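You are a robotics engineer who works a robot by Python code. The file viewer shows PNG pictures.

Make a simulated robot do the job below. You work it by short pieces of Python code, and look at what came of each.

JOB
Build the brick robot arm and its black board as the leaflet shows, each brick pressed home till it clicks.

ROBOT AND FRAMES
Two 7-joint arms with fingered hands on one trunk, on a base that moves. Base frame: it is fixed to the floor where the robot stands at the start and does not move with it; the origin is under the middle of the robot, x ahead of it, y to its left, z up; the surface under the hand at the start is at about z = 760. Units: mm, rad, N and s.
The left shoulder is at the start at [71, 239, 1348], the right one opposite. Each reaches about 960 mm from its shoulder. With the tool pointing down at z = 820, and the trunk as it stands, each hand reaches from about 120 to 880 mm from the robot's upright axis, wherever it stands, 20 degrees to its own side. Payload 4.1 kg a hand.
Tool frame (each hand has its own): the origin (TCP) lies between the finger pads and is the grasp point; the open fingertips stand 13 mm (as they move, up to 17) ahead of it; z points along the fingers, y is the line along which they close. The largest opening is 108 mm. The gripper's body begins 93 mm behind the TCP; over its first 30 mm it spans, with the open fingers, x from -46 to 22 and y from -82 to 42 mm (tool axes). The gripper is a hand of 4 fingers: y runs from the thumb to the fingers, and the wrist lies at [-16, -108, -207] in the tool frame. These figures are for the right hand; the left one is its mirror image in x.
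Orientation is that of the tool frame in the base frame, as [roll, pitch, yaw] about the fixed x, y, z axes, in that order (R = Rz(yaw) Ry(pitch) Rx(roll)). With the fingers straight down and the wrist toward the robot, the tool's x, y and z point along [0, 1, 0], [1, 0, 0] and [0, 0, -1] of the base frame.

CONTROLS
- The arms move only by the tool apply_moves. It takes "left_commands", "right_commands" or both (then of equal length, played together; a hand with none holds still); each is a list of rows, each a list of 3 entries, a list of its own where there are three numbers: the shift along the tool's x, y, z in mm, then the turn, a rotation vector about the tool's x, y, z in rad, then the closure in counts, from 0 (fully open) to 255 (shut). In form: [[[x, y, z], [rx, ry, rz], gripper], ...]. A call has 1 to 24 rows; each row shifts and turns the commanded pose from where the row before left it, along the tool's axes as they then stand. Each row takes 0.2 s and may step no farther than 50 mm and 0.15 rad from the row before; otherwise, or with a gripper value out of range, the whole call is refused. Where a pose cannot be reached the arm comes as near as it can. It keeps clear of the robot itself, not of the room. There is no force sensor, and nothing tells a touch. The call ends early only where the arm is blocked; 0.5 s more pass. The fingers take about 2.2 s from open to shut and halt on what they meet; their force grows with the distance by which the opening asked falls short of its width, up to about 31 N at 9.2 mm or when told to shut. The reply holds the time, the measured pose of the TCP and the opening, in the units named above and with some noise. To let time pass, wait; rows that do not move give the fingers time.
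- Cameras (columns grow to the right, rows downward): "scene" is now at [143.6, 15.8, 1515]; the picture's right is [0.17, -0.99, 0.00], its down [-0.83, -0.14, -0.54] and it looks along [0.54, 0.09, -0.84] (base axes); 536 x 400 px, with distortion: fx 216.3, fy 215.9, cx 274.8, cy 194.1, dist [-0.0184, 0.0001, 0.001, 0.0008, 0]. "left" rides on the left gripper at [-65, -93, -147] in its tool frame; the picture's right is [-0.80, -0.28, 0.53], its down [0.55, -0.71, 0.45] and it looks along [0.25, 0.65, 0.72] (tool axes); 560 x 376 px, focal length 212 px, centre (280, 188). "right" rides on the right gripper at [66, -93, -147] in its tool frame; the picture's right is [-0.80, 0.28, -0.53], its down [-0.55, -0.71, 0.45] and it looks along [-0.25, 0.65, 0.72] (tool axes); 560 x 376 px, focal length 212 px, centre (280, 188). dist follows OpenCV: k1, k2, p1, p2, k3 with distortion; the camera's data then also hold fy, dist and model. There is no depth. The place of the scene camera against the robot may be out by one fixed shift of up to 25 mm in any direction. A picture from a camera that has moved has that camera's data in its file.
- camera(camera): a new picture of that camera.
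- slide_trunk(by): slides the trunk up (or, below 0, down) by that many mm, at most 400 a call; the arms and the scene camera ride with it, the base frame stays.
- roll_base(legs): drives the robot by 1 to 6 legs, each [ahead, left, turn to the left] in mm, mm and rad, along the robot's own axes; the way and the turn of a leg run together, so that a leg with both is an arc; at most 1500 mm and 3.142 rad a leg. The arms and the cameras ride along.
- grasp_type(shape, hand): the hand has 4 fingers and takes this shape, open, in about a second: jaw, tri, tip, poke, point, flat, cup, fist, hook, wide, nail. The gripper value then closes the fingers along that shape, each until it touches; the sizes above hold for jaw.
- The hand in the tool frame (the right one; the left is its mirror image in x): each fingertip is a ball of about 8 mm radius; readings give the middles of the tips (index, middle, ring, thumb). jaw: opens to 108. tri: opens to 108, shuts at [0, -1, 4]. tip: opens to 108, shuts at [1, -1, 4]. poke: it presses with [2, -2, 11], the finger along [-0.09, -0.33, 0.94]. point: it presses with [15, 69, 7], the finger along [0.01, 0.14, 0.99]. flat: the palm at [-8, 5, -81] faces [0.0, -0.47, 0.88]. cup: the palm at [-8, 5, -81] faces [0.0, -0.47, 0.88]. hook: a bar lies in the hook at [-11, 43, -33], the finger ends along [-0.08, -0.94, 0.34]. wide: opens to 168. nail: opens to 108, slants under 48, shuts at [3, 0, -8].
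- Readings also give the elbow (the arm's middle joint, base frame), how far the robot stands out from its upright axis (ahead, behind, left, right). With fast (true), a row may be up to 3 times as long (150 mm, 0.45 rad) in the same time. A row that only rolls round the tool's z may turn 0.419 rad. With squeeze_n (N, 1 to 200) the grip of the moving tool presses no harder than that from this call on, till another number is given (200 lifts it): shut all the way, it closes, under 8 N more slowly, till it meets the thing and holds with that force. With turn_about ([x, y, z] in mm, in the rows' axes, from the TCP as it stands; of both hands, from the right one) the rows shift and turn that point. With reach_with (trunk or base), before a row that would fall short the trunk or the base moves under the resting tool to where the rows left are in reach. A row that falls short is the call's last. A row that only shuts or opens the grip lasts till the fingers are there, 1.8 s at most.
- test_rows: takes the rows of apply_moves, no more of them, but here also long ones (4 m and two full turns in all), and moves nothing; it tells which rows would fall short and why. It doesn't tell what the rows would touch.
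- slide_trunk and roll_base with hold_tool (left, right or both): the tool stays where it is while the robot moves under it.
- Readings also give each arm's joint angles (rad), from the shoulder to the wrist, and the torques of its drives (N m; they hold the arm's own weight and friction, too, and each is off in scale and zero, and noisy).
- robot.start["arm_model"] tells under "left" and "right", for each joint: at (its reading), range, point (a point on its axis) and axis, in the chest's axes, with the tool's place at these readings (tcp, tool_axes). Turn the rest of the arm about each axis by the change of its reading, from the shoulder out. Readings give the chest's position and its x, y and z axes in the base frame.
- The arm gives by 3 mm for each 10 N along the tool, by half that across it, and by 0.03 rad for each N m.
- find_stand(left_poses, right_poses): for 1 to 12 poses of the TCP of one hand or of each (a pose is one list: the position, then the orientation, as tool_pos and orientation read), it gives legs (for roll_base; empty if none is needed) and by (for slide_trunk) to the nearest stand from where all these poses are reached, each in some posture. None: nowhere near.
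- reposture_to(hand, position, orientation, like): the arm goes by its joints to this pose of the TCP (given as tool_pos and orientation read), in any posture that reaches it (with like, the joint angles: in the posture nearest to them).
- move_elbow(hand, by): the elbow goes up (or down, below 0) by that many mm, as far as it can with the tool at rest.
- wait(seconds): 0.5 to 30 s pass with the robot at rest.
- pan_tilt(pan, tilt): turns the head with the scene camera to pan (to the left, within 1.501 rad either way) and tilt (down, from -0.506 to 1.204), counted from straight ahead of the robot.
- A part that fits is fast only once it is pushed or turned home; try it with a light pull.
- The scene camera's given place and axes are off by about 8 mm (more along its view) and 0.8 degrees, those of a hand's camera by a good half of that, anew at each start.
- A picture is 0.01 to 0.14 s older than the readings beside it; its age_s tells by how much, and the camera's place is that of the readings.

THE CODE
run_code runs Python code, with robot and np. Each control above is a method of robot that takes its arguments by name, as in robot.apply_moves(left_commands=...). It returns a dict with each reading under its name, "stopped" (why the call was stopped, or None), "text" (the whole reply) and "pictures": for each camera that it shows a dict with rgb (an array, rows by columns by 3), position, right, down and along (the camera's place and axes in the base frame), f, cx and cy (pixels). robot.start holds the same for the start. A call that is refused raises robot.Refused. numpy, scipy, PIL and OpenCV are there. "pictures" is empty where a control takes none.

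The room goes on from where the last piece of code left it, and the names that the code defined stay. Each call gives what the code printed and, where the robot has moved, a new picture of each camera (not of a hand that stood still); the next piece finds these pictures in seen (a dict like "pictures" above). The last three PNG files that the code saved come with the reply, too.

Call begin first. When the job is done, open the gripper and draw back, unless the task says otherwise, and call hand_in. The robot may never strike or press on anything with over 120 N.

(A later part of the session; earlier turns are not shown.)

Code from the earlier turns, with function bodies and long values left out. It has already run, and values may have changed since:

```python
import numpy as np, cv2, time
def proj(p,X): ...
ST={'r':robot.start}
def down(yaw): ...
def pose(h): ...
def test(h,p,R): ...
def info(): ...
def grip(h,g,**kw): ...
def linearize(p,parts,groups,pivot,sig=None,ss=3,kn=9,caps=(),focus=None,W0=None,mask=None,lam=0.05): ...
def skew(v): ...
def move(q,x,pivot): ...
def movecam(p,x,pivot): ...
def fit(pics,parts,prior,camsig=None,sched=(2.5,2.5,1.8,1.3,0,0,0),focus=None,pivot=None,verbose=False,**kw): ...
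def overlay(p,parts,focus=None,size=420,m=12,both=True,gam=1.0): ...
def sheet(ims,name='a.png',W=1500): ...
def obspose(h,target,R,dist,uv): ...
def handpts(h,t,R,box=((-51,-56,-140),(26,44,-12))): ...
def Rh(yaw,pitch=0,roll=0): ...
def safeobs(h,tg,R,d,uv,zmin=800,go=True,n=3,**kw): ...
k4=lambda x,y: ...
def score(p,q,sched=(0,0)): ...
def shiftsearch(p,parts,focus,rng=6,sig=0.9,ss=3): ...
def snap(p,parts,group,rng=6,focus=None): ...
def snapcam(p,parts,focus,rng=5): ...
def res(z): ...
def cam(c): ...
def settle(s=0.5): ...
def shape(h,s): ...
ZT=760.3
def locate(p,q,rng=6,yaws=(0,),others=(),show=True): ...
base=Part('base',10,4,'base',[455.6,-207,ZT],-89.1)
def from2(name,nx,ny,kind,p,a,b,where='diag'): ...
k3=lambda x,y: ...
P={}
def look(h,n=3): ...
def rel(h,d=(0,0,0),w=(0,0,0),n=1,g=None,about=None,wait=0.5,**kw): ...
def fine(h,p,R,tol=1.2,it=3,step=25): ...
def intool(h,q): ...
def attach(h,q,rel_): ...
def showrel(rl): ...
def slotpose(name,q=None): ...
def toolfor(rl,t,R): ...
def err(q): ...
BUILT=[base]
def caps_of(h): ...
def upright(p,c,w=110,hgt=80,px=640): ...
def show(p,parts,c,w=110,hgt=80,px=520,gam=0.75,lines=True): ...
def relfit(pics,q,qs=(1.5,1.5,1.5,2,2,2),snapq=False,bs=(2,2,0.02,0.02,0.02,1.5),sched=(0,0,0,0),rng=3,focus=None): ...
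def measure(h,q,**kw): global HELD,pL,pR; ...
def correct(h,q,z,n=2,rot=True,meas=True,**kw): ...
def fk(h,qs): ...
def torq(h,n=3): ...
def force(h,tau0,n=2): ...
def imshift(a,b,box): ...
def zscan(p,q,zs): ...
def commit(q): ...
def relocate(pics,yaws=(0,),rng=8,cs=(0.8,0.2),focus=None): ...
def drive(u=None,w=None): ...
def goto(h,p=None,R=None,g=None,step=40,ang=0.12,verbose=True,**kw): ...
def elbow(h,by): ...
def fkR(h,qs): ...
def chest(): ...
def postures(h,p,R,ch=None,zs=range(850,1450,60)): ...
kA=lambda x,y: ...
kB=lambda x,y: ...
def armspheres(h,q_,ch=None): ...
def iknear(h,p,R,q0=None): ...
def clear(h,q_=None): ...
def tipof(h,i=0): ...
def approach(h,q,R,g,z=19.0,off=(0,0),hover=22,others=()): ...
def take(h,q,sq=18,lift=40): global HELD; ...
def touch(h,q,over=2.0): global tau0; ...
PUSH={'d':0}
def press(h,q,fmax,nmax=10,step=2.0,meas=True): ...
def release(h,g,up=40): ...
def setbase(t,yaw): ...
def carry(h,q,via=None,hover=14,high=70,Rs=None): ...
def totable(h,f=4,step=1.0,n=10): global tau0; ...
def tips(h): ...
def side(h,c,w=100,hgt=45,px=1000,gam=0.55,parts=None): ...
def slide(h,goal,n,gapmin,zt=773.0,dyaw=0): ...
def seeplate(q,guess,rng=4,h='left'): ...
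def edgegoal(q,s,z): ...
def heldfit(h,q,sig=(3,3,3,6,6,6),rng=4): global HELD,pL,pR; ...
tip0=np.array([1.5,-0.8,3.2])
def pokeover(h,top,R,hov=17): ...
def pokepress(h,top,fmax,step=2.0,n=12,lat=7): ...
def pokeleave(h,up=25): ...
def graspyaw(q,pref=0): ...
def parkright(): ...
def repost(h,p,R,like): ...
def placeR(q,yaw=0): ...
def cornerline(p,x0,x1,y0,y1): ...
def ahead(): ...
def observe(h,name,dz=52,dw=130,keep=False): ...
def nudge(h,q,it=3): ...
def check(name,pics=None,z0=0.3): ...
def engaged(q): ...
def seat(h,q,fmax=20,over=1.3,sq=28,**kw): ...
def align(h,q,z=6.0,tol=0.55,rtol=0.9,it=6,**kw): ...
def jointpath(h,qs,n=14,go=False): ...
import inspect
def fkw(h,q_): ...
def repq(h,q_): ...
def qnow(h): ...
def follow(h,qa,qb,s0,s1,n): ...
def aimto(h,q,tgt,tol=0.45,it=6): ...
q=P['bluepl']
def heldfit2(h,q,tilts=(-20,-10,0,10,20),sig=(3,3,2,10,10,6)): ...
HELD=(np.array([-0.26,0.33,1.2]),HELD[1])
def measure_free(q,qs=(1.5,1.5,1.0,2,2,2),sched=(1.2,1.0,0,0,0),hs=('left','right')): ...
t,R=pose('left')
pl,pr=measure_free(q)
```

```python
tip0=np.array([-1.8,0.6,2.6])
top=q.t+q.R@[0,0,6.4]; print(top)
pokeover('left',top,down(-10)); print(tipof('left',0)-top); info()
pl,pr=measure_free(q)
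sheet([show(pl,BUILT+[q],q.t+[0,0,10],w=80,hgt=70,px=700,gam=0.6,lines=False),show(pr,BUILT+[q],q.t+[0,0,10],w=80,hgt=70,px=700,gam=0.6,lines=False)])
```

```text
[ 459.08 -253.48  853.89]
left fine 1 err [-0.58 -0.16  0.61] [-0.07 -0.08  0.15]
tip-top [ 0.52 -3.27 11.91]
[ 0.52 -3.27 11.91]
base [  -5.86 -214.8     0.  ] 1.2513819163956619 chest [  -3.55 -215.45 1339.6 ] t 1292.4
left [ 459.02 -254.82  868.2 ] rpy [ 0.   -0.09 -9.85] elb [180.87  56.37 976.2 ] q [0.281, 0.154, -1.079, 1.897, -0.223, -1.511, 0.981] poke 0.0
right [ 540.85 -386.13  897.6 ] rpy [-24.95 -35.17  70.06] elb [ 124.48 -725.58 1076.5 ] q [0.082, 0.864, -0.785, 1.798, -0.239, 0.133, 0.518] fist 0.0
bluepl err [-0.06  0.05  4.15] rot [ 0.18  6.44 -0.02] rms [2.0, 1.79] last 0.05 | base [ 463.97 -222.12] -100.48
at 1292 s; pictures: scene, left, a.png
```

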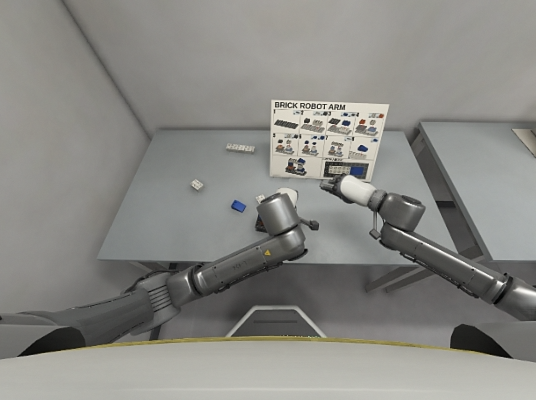

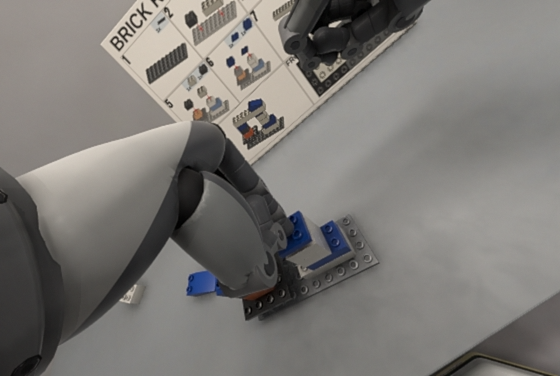

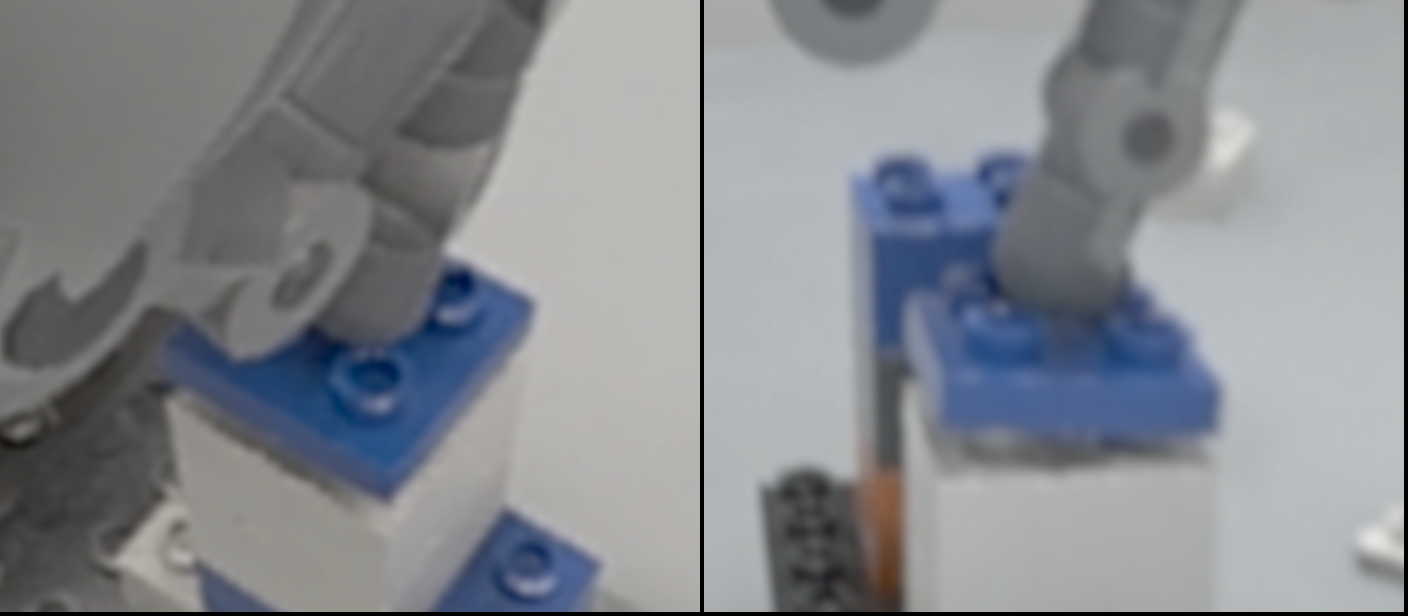

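```python
top=q.t+q.R@[0,0,6.4]
for i in range(3):
    e=tipof('left',0)-top; print(e)
    if abs(e[0]+1)<0.8 and abs(e[1])<0.8: break
    rel('left',d=(-e[0]-1,-e[1],0))
PUSH['d']=0; tau0=torq('left',2)
pokepress('left',top+[-1,0,0],7,1.5,8,7)
pl,pr=measure_free(q,qs=(1.5,1.5,2,3,3,2))
sheet([show(pl,BUILT+[q],q.t+[0,0,10],w=80,hgt=70,px=700,gam=0.6,lines=False),show(pr,BUILT+[q],q.t+[0,0,10],w=80,hgt=70,px=700,gam=0.6,lines=False)])
```

```text
[ 0.5  -3.03 11.75]
[-3.35 -0.22  9.95]
[ 0.23 -0.01  9.75]
[ 0.68  0.06 -0.86] [ 0.98 -0.14  8.75]
[ 0.4   0.75 -2.64] [ 0.92 -0.09  6.85]
[ 0.9   0.18 -5.99] [2.12 0.2  6.95]
[-0.99 -0.55 -7.08] [0.49 0.24 5.25]
bluepl err [-0.13  0.14  2.41] rot [ 4.91  5.72 -0.52] rms [2.0, 1.71] last 0.21 | base [ 464.64 -221.44] -100.49
at 1304 s; pictures: scene, left, a.png
```

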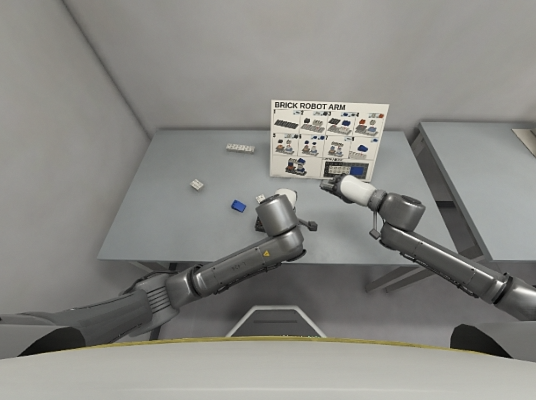

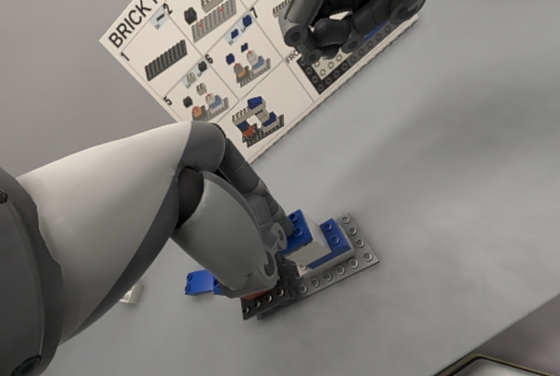

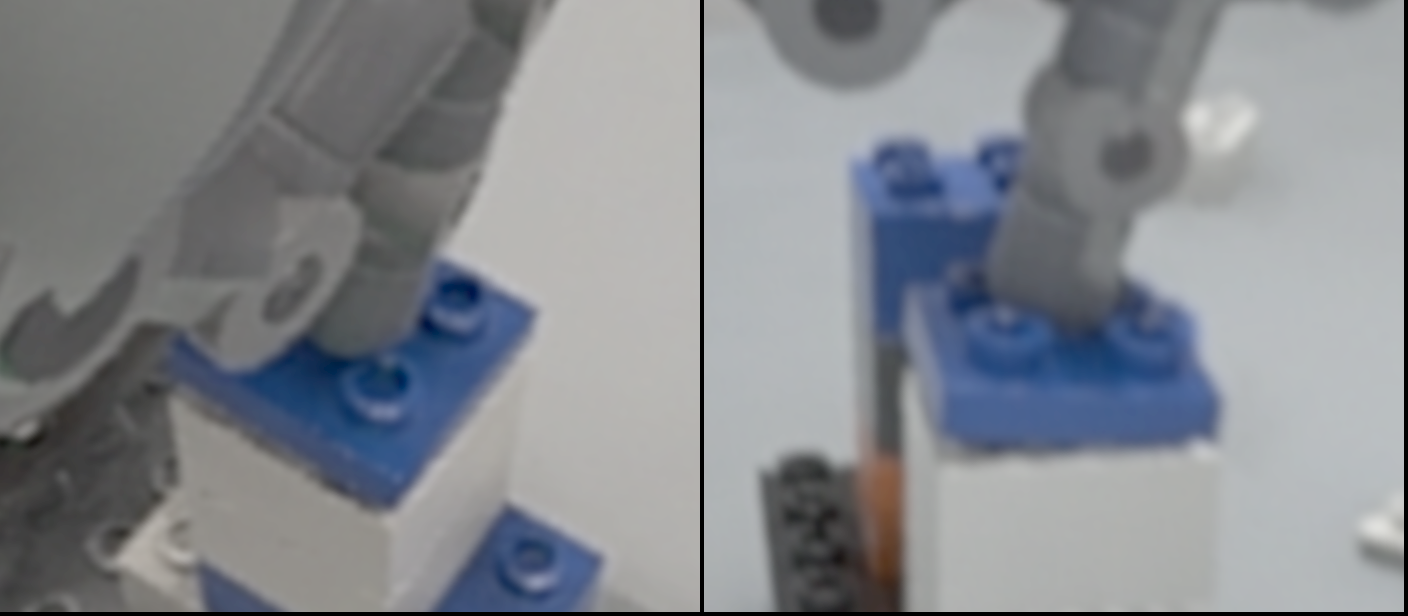

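```python
pokepress('left',top+[-1,1,0],19,2.0,8,7)
pl,pr=measure_free(q,qs=(1.5,1.5,2,4,4,2),sched=(1.5,1.2,1,0,0,0))
sheet([show(pl,BUILT+[q],q.t+[0,0,10],w=80,hgt=70,px=700,gam=0.6,lines=False),show(pr,BUILT+[q],q.t+[0,0,10],w=80,hgt=70,px=700,gam=0.6,lines=False)])
```

```text
[-0.48 -1.12 -9.66] [ 1.44 -1.06  5.46]
[ -1.28   0.13 -12.28] [ 1.17 -0.32  4.77]
[-1.24 -0.25 -8.94] [-6.37 -1.82  4.12]
[  0.68  -1.53 -10.46] [-8.92 -1.3   5.26]
bluepl err [ 0.01 -0.48  0.54] rot [ 1.51  7.92 -0.98] rms [3.92, 4.14] last 0.83 | base [ 461.03 -221.67] -100.37
at 1312 s; pictures: scene, left, a.png
```

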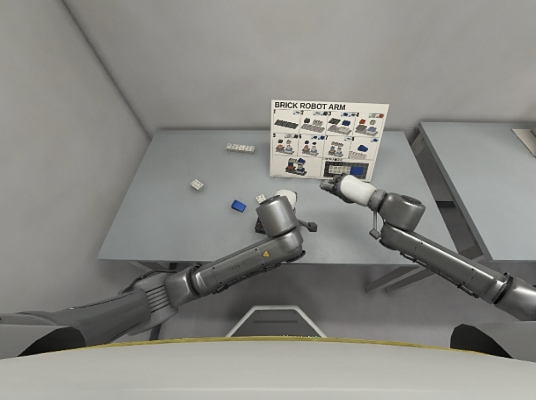

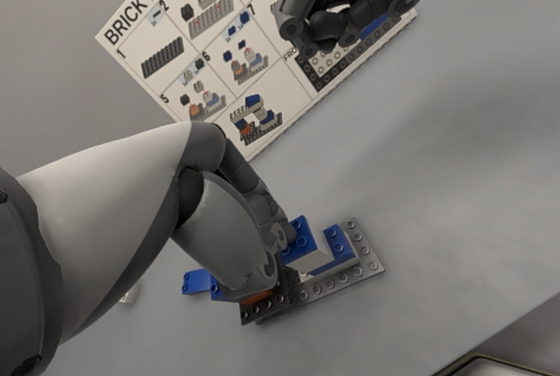

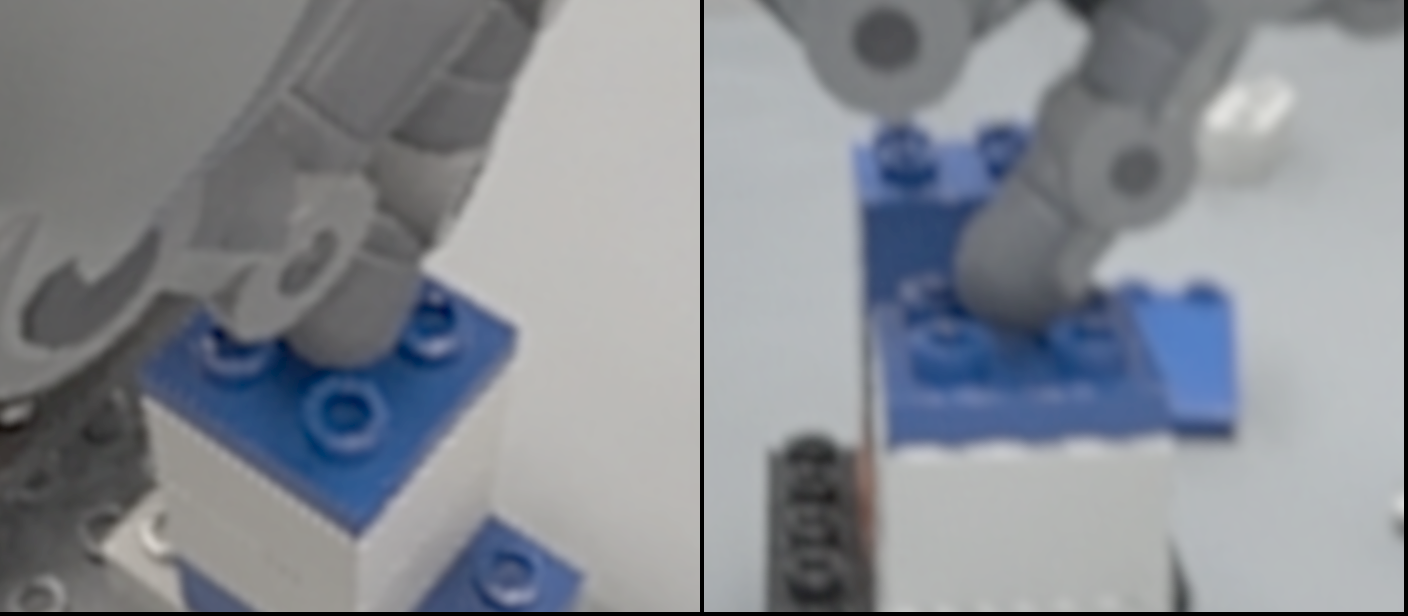

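```python
print(PUSH)
pokeleave('left'); info()
commit(q)
pl=look('left'); pr=look('right'); relocate([pl,pr],yaws=(-3,0,3),rng=8)
check('bluepl')
sheet([show(pl,BUILT,base.t+[0,0,45],w=220,hgt=170,px=700,gam=0.6),show(pr,BUILT,base.t+[0,0,55],w=180,hgt=150,px=700,gam=0.6)])
```

```text
{'d': 14.0}
base [  -5.86 -214.8     0.  ] 1.2513819163956619 chest [  -3.74 -216.02 1338.1 ] t 1318.1
left [ 458.71 -250.61  895.5 ] rpy [ 0.   -0.09 -9.8 ] elb [189.8   54.73 977.2 ] q [0.302, 0.15, -1.061, 1.963, -0.202, -1.59, 0.956] poke 0.0
right [ 540.85 -386.13  897.7 ] rpy [-24.95 -35.17  70.06] elb [ 126.93 -727.74 1077.5 ] q [0.082, 0.866, -0.785, 1.799, -0.239, 0.131, 0.518] fist 0.0
score 0.60 0 [ 4.13 -1.48  0.  ] base: 465.99 -221.75 760.38 yaw -99.74 tilt 0.1,0.2 [2.35, 1.81] 0.04
bluepl offset [-0.3  -0.32  1.02] rot [ 0.72  0.05 -2.07] [4.04, 3.03]
at 1318 s; pictures: scene, left, a.png
```

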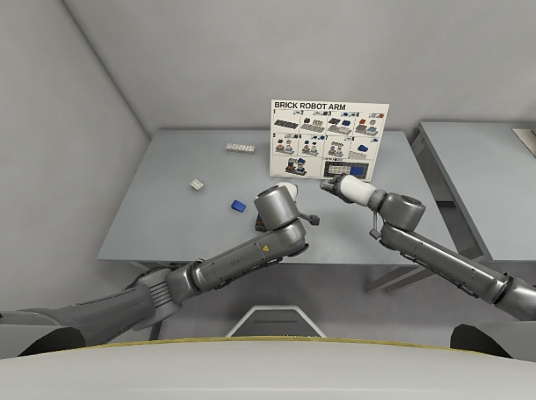

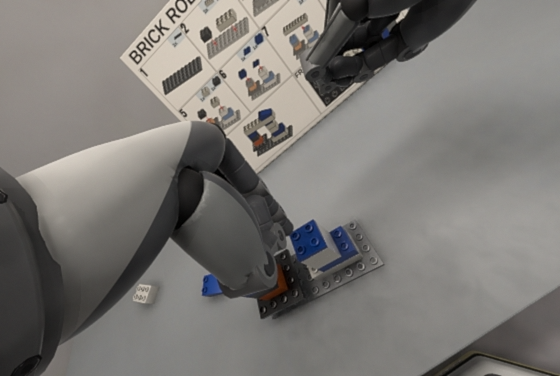

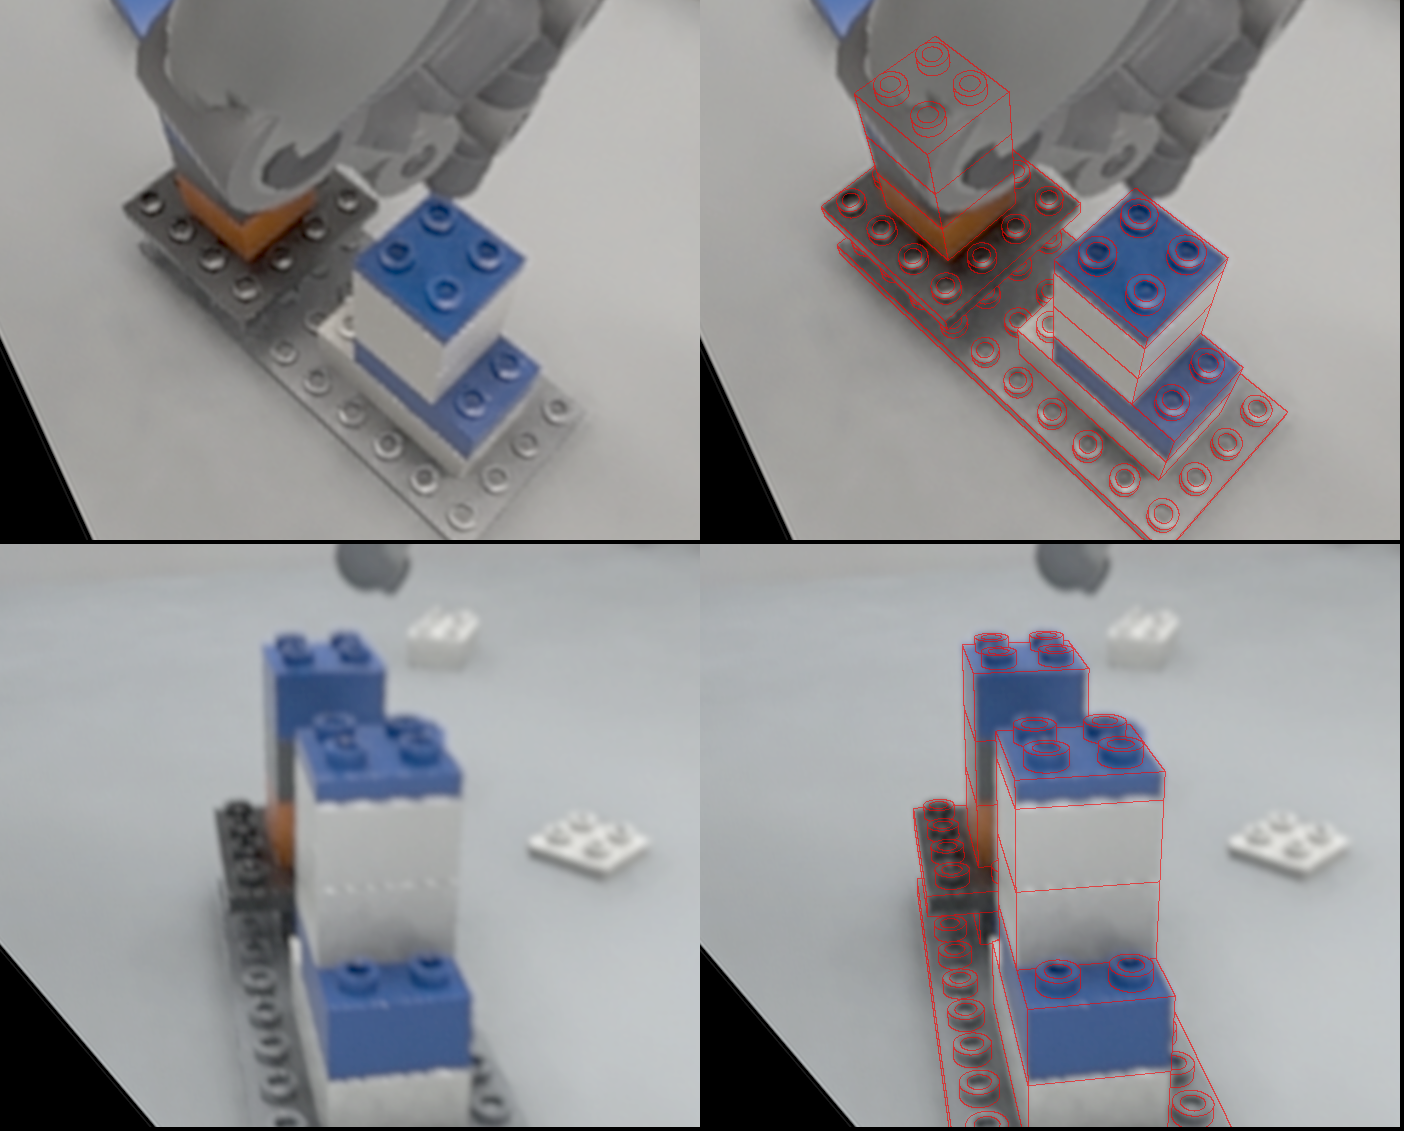

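```python
pl=look('left',5); pr=look('right',5)
pics=[pl,pr]
for p in pics: snapcam(p,BUILT,[b.name for b in BUILT],3)
c=q.t+[0,0,0]
sheet([show(pl,BUILT,c,w=60,hgt=50,px=700,gam=0.7),show(pr,BUILT,c,w=60,hgt=50,px=700,gam=0.8)])
```

```text
at 1318 s; pictures: a.png
```

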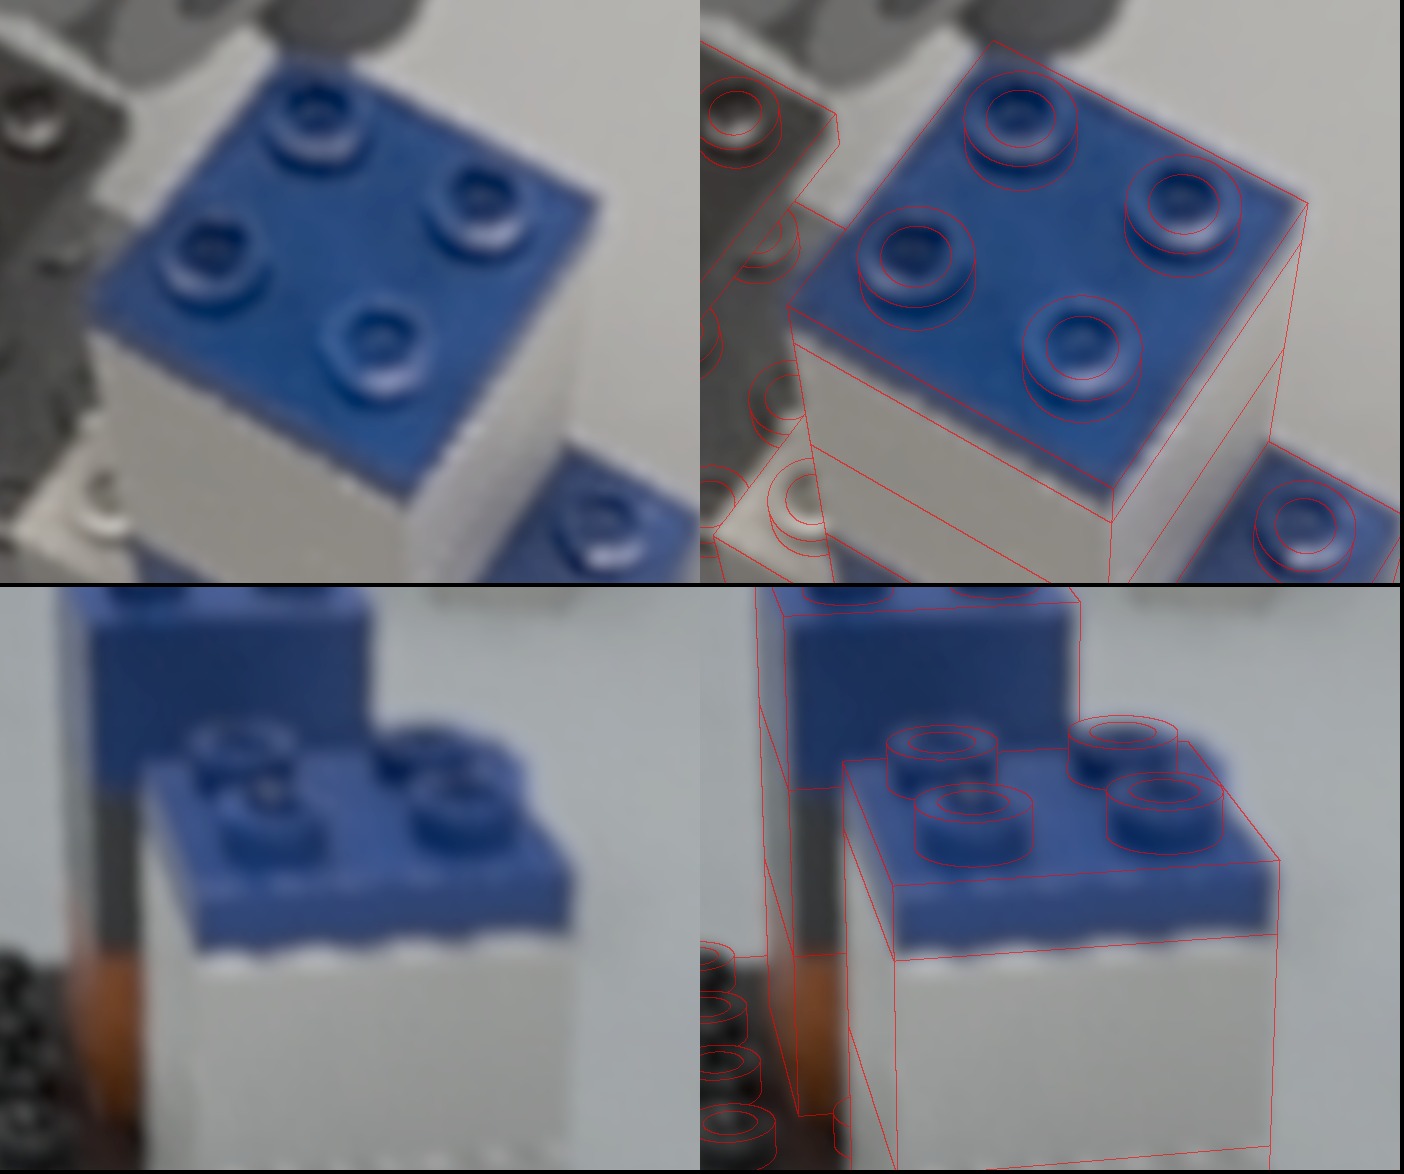

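```python
shape('left','tri'); grip('left',255,squeeze_n=25); settle(0.5); T=np.array(ST['r']['left_fingertips']); print(T, ST['r']['left_finger_gap'])
def tripress_over(h,top,R,hov=16):
    T=np.array(ST['r'][h+'_fingertips']); c=np.array([(T[0,0]+T[1,0]+2*T[3,0])/4,(T[0,1]+T[1,1]+2*T[3,1])/4,T[[0,1,3],2].mean()])
    fine(h,top+[0,0,hov]-R@c,R,tol=0.8,it=4,step=12); return c
top=q.t+q.R@[0,0,6.4]; R=down(base.yaw+90)
c=tripress_over('left',top,R,hov=17); print(c,[tipof('left',i)-top for i in (0,1,3)])
pl=look('left'); pr=look('right')
sheet([show(pl,BUILT,q.t+[0,0,10],w=80,hgt=70,px=700,gam=0.6,lines=False),show(pr,BUILT,q.t+[0,0,10],w=80,hgt=70,px=700,gam=0.6,lines=False)])
```

```text
[[ -9.7   6.6   5.3]
 [ 11.2 -11.   -4.4]
 [ 27.2  -6.7 -63.8]
 [ -2.9   2.4  -0.1]] 0.0
left fine 2 err [-0.22 -0.73  0.77] [-0.18  0.3   0.12]
[-1.07  0.1   0.27] [array([ 6.8 , -9.47, 13.04]), array([-8.12, 13.58, 21.84]), array([ 1.75, -2.92, 18.14])]
at 1327 s; pictures: scene, left, a.png
```

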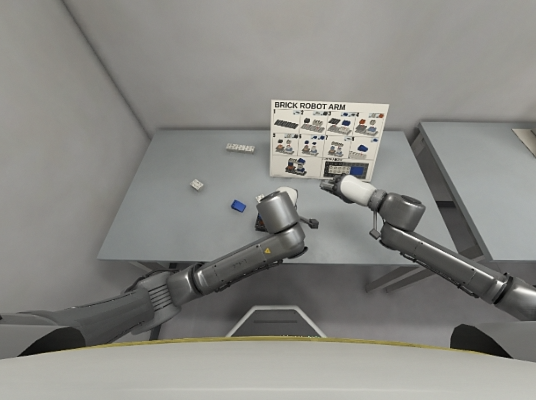

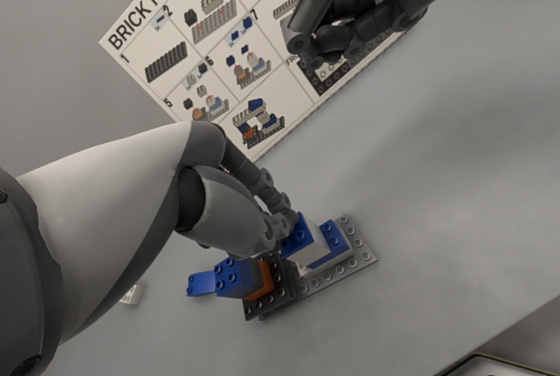

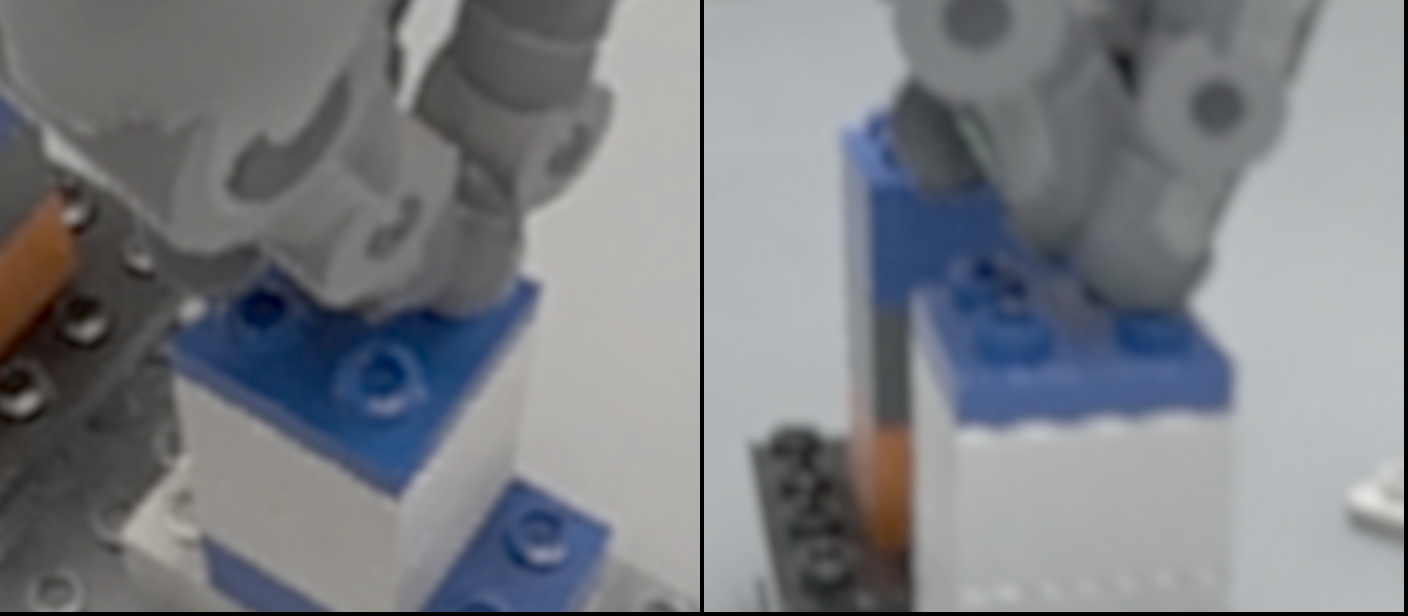

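```python
rel('left',d=(0,0,22),n=3); grip('left',132,squeeze_n=20); settle(0.5); T=np.array(ST['r']['left_fingertips']); print(T, ST['r']['left_finger_gap'])
pl=look('left'); pr=look('right'); relocate([pl,pr],yaws=(0,),rng=4)
top=q.t+q.R@[0,0,6.4]; R=down(base.yaw+90)
print(HELD)
fine('left',top+[0,0,20]+R@[0,2.0,0],R,tol=0.8,step=12)
fine('left',top+[0,0,3.0]+R@[0,2.0,0],R,tol=0.8,step=8)
print([R.T@(tipof('left',i)-top) for i in (0,1,3)])
pl=look('left'); pr=look('right')
sheet([show(pl,BUILT,q.t+[0,0,10],w=100,hgt=80,px=700,gam=0.6,lines=False),show(pr,BUILT,q.t+[0,0,10],w=100,hgt=80,px=700,gam=0.6,lines=False)])
```

```text
[[ -9.3  33.4   5. ]
 [  9.9  33.8   4.6]
 [ 26.6  -7.8 -59.5]
 [  3.2 -34.8   2.3]] 52.2
score 0.72 0 [ 2.32 -0.5   0.  ] base: 468.46 -221.59 760.39 yaw -99.38 tilt 0.1,0.2 [2.51, 1.78] 0.02
(array([1.55, 1.26, 2.45]), array([[-0.98,  0.05, -0.18],
       [-0.02,  0.94,  0.35],
       [ 0.18,  0.35, -0.92]]))
left fine 2 err [ 0.67 -0.5   0.64] [-0.01 -0.03  0.16]
left fine 3 err [-1.13 -0.54  0.84] [ 0.17 -0.35  0.16]
[array([-9.91, 34.42,  1.01]), array([ 9.29, 34.77,  0.53]), array([  2.39, -33.83,  -1.36])]
at 1336 s; pictures: scene, left, a.png
```

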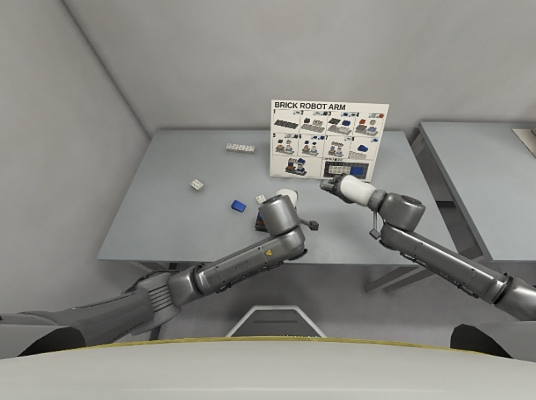

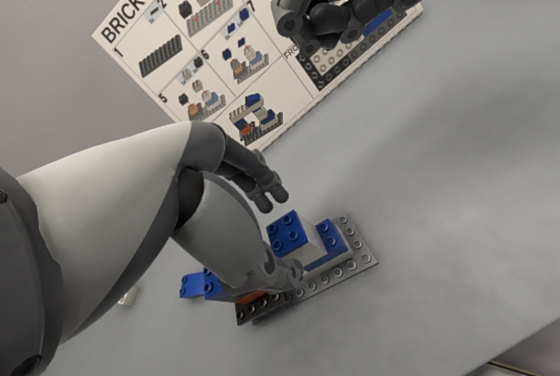

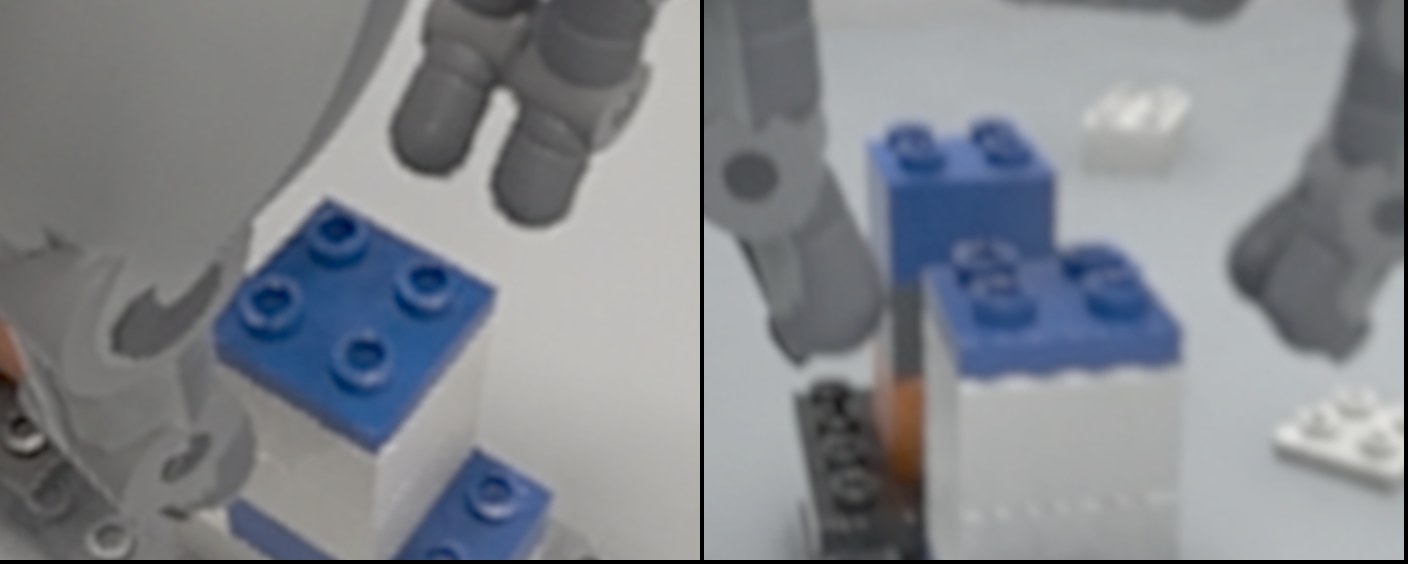

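```python
rel('left',d=(0,0,-1.5)); grip('left',255,squeeze_n=7); settle(0.5); print(ST['r']['left_finger_gap'],[R.T@(tipof('left',i)-top) for i in (0,1,3)])
tau0=torq('left',2); PUSH['d']=0
grip('left',255,squeeze_n=24); settle(0.5); print(ST['r']['left_finger_gap'],force('left',tau0),[R.T@(tipof('left',i)-top) for i in (0,1,3)])
pl=look('left'); pr=look('right')
sheet([show(pl,BUILT,q.t+[0,0,0],w=100,hgt=80,px=700,gam=0.6,lines=False),show(pr,BUILT,q.t+[0,0,0],w=100,hgt=80,px=700,gam=0.6,lines=False)])
```

```text
26.6 [array([-9.61, 20.44,  3.79]), array([ 9.09, 20.88,  3.21]), array([  0.97, -22.4 ,   2.79])]
22.8 [ 0.39 -0.08 -0.53] [array([-10.73,  20.54,   3.97]), array([ 8.67, 20.98,  3.33]), array([  0.35, -22.  ,   2.99])]
at 1342 s; pictures: scene, left, a.png
```

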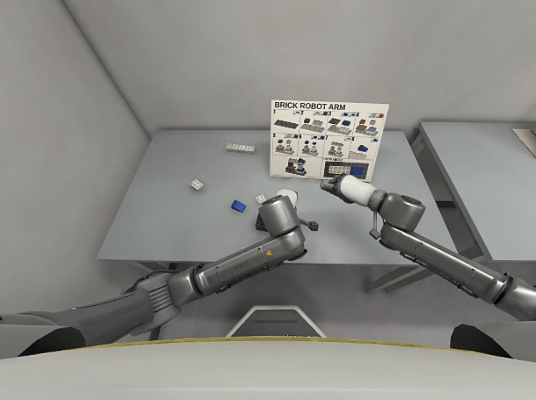

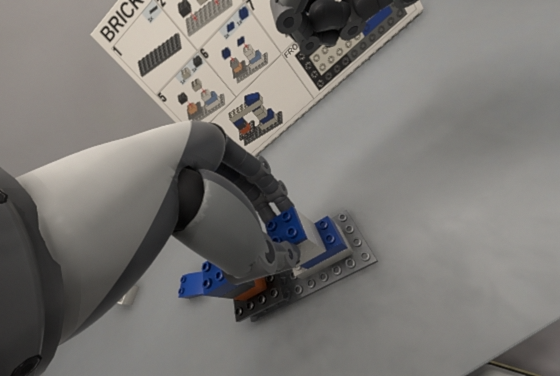

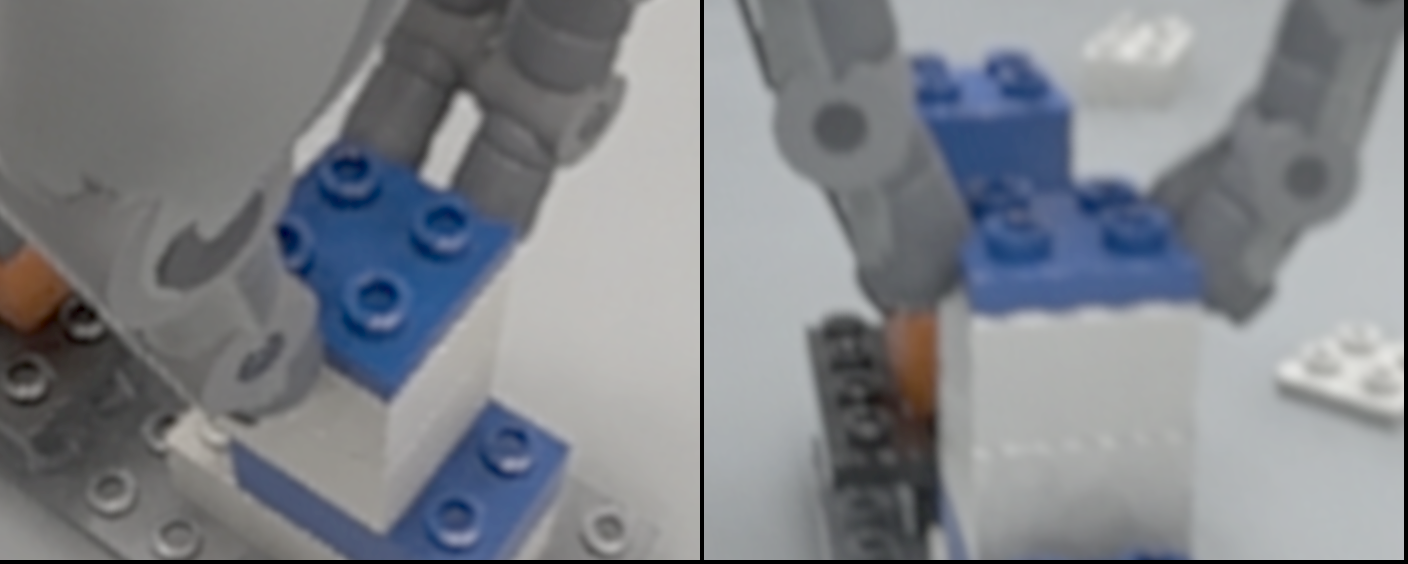

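```python
press('left',q,19,meas=False)
print([R.T@(tipof('left',i)-top) for i in (0,1,3)])
pr1=look('right')
release('left',150)
pl=look('left'); pr=look('right'); relocate([pl,pr],yaws=(-2,0,2),rng=6); check('bluepl')
sheet([show(pr1,BUILT,q.t+[0,0,0],w=70,hgt=60,px=490,gam=0.7,lines=False),show(pr,BUILT,q.t,w=70,hgt=60,px=490,gam=0.7)])
```

```text
0 F [ 0.15 -0.29 -4.52] dz 0.3 22.7 [4.6, 4.0, 3.4]
1 F [ 0.36 -0.6  -6.08] dz 0.0 22.8 [4.0, 3.8, 3.4]
2 F [  1.41   0.44 -12.27] dz -1.1 22.9 [4.0, 3.8, 3.4]
3 F [  2.29  -1.48 -15.46] dz -1.6 22.8 [4.0, 3.8, 3.4]
4 F [  2.33  -2.4  -17.72] dz -1.7 22.9 [5.0, 3.8, 3.4]
5 F [  1.98  -2.78 -18.96] dz -2.1 23.5 [3.9, 3.8, 3.4]
6 F [  3.32  -3.3  -22.4 ] dz -3.6 23.5 [3.9, 3.4, 3.1]
[array([-12.06,  20.52,   6.76]), array([ 7.54, 20.44,  6.2 ]), array([ -2.21, -20.83,   6.45])]
unload [  0.88   0.89 -11.36]
unload [ 0.27 -0.3  -4.04]
unload [ 1.59 -0.41 -1.91]
gap 43.5
score 0.69 0 [ 0.66 -0.9   0.  ] base: 468.38 -222.99 760.39 yaw -100.36 tilt 0.1,0.2 [2.37, 1.63] 0.04
bluepl offset [-0.87  0.77  0.44] rot [ 0.72  0.68 -1.45] [4.32, 2.79]
at 1366 s; pictures: scene, left, a.png
```

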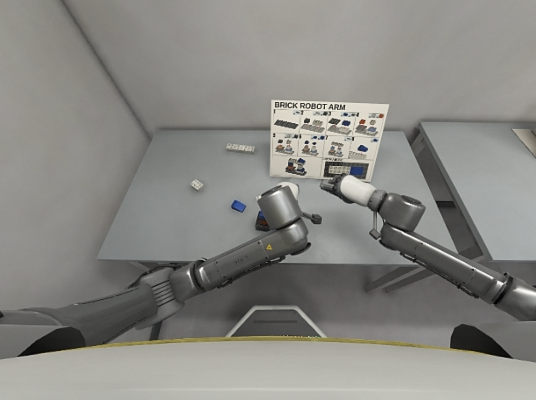

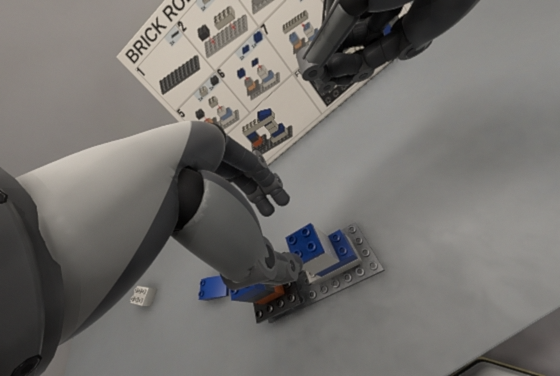

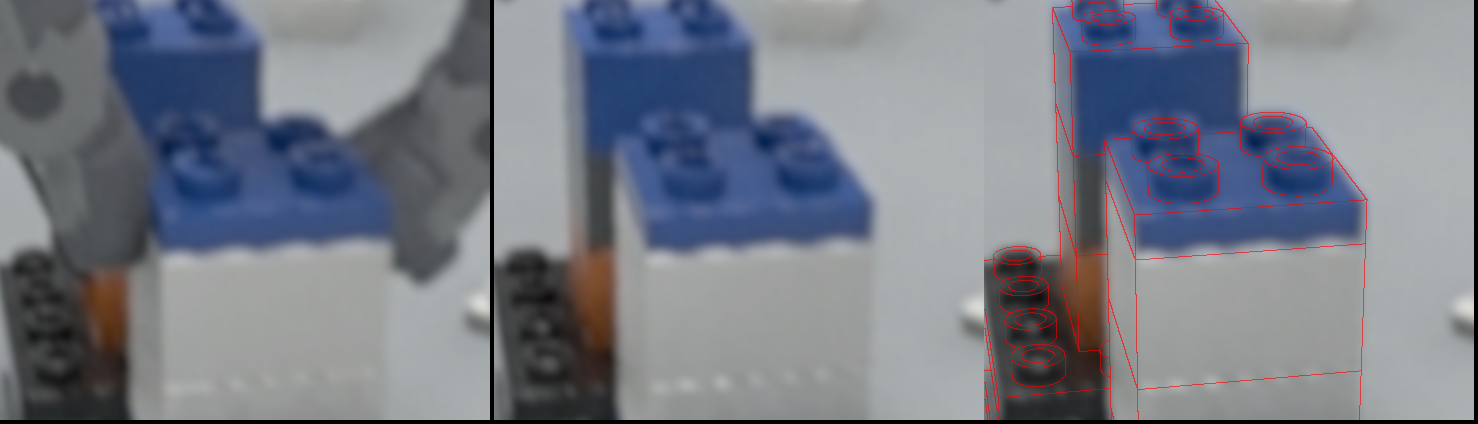

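```python
t,R=pose('left'); goto('left',np.r_[t[:2],935],R); goto('left',np.array([540,-20,935.]),down(-12))
t,R=pose('right'); goto('right',t+[-20,-60,40],R,step=30); parkright(); info()
print(clear('right'))
```

```text
left at [ 463.5  -253.65  935.2 ] err [-1.91  1.88  0.2 ] rot [-1. -1.  1.] gap 43.5
left at [540.61 -21.19 936.3 ] err [ 0.61 -1.19  1.3 ] rot [-2.  4.  1.] gap 43.5
right at [ 519.86 -445.24  937.8 ] err [-0.45  0.61  0.7 ] rot [-1.  2.  1.] gap 0.0
base [  -5.86 -214.8     0.  ] 1.2513819163956619 chest [  -3.21 -215.03 1338.3 ] t 1372.7
left [540.23 -21.39 936.2 ] rpy [ -0.23   0.15 -12.32] elb [ 192.18  224.82 1039.1 ] q [0.295, 0.614, -0.661, 2.147, 0.284, -1.4, 0.709] tri 43.5
right [ 401.55 -582.81  923.2 ] rpy [ 0.06 -0.15 19.77] elb [  71.3 -831.  1279.4] q [-0.168, 1.477, -0.71, 2.316, 0.168, -0.593, 1.08] fist 0.0
leaflet 299 palm | back wall 543 palm | side wall 1010 cam | table 204 palm
at 1373 s; pictures: scene, right, left
```

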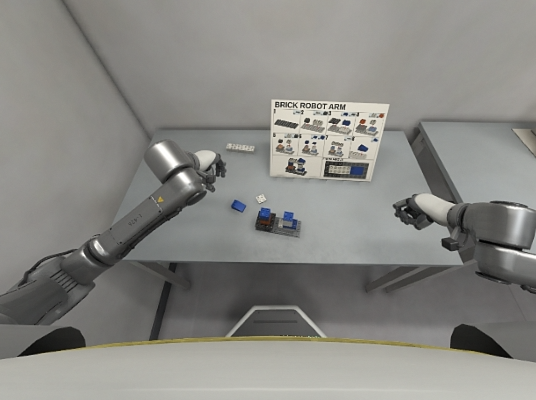

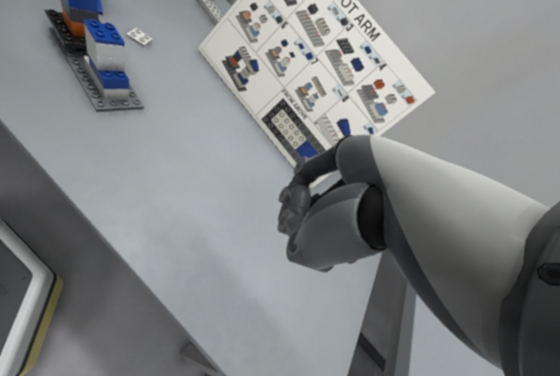

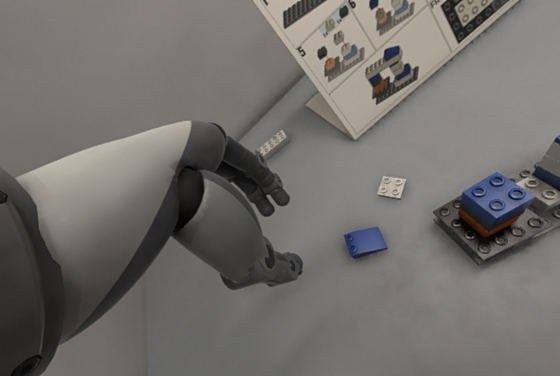

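```python
drive(u=230); settle(); info()
pr=look('right',5)
# leaflet plane rectification
A=np.array([693,-185,ZT+2.]); B=np.array([669,-602,ZT+2.]); A2=np.array([845,-176,1025.]); B2=np.array([821,-593,1025.])
def rect(p,W=1400):
    H=int(W*np.linalg.norm(A2-A)/np.linalg.norm(B-A))
    ys,xs=np.mgrid[:H,:W]; s=xs/W*1.06-0.03; v=ys/H*1.06-0.03
    X=(A2[None,None]*(1-s[...,None])+B2[None,None]*s[...,None])*(1-v[...,None])+(A[None,None]*(1-s[...,None])+B[None,None]*s[...,None])*v[...,None]
    uv=proj(p,X.reshape(-1,3)).reshape(H,W,2).astype(np.float32)
    return cv2.remap(p['rgb'],uv[...,0],uv[...,1],cv2.INTER_LANCZOS4)
sheet([rect(pr)])
q=P['w28']; R=down(q.yaw+90)
print(test('left',q.t+[0,0,16.5],R)); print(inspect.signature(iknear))
```

```text
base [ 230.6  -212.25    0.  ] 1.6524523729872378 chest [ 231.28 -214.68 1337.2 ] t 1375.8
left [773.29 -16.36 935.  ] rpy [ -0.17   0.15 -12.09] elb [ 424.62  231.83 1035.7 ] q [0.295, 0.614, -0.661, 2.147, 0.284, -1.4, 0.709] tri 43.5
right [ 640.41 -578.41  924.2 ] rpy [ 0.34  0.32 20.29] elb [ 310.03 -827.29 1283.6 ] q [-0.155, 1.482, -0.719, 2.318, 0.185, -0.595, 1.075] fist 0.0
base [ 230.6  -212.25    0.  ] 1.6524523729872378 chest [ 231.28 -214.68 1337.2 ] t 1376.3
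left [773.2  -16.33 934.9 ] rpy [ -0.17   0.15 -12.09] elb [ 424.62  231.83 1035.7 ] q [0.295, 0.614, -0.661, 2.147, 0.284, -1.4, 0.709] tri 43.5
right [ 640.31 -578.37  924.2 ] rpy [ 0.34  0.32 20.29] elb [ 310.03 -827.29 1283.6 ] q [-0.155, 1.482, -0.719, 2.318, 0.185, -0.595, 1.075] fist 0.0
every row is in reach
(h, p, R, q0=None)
at 1376 s; pictures: scene, right, left, a.png
```

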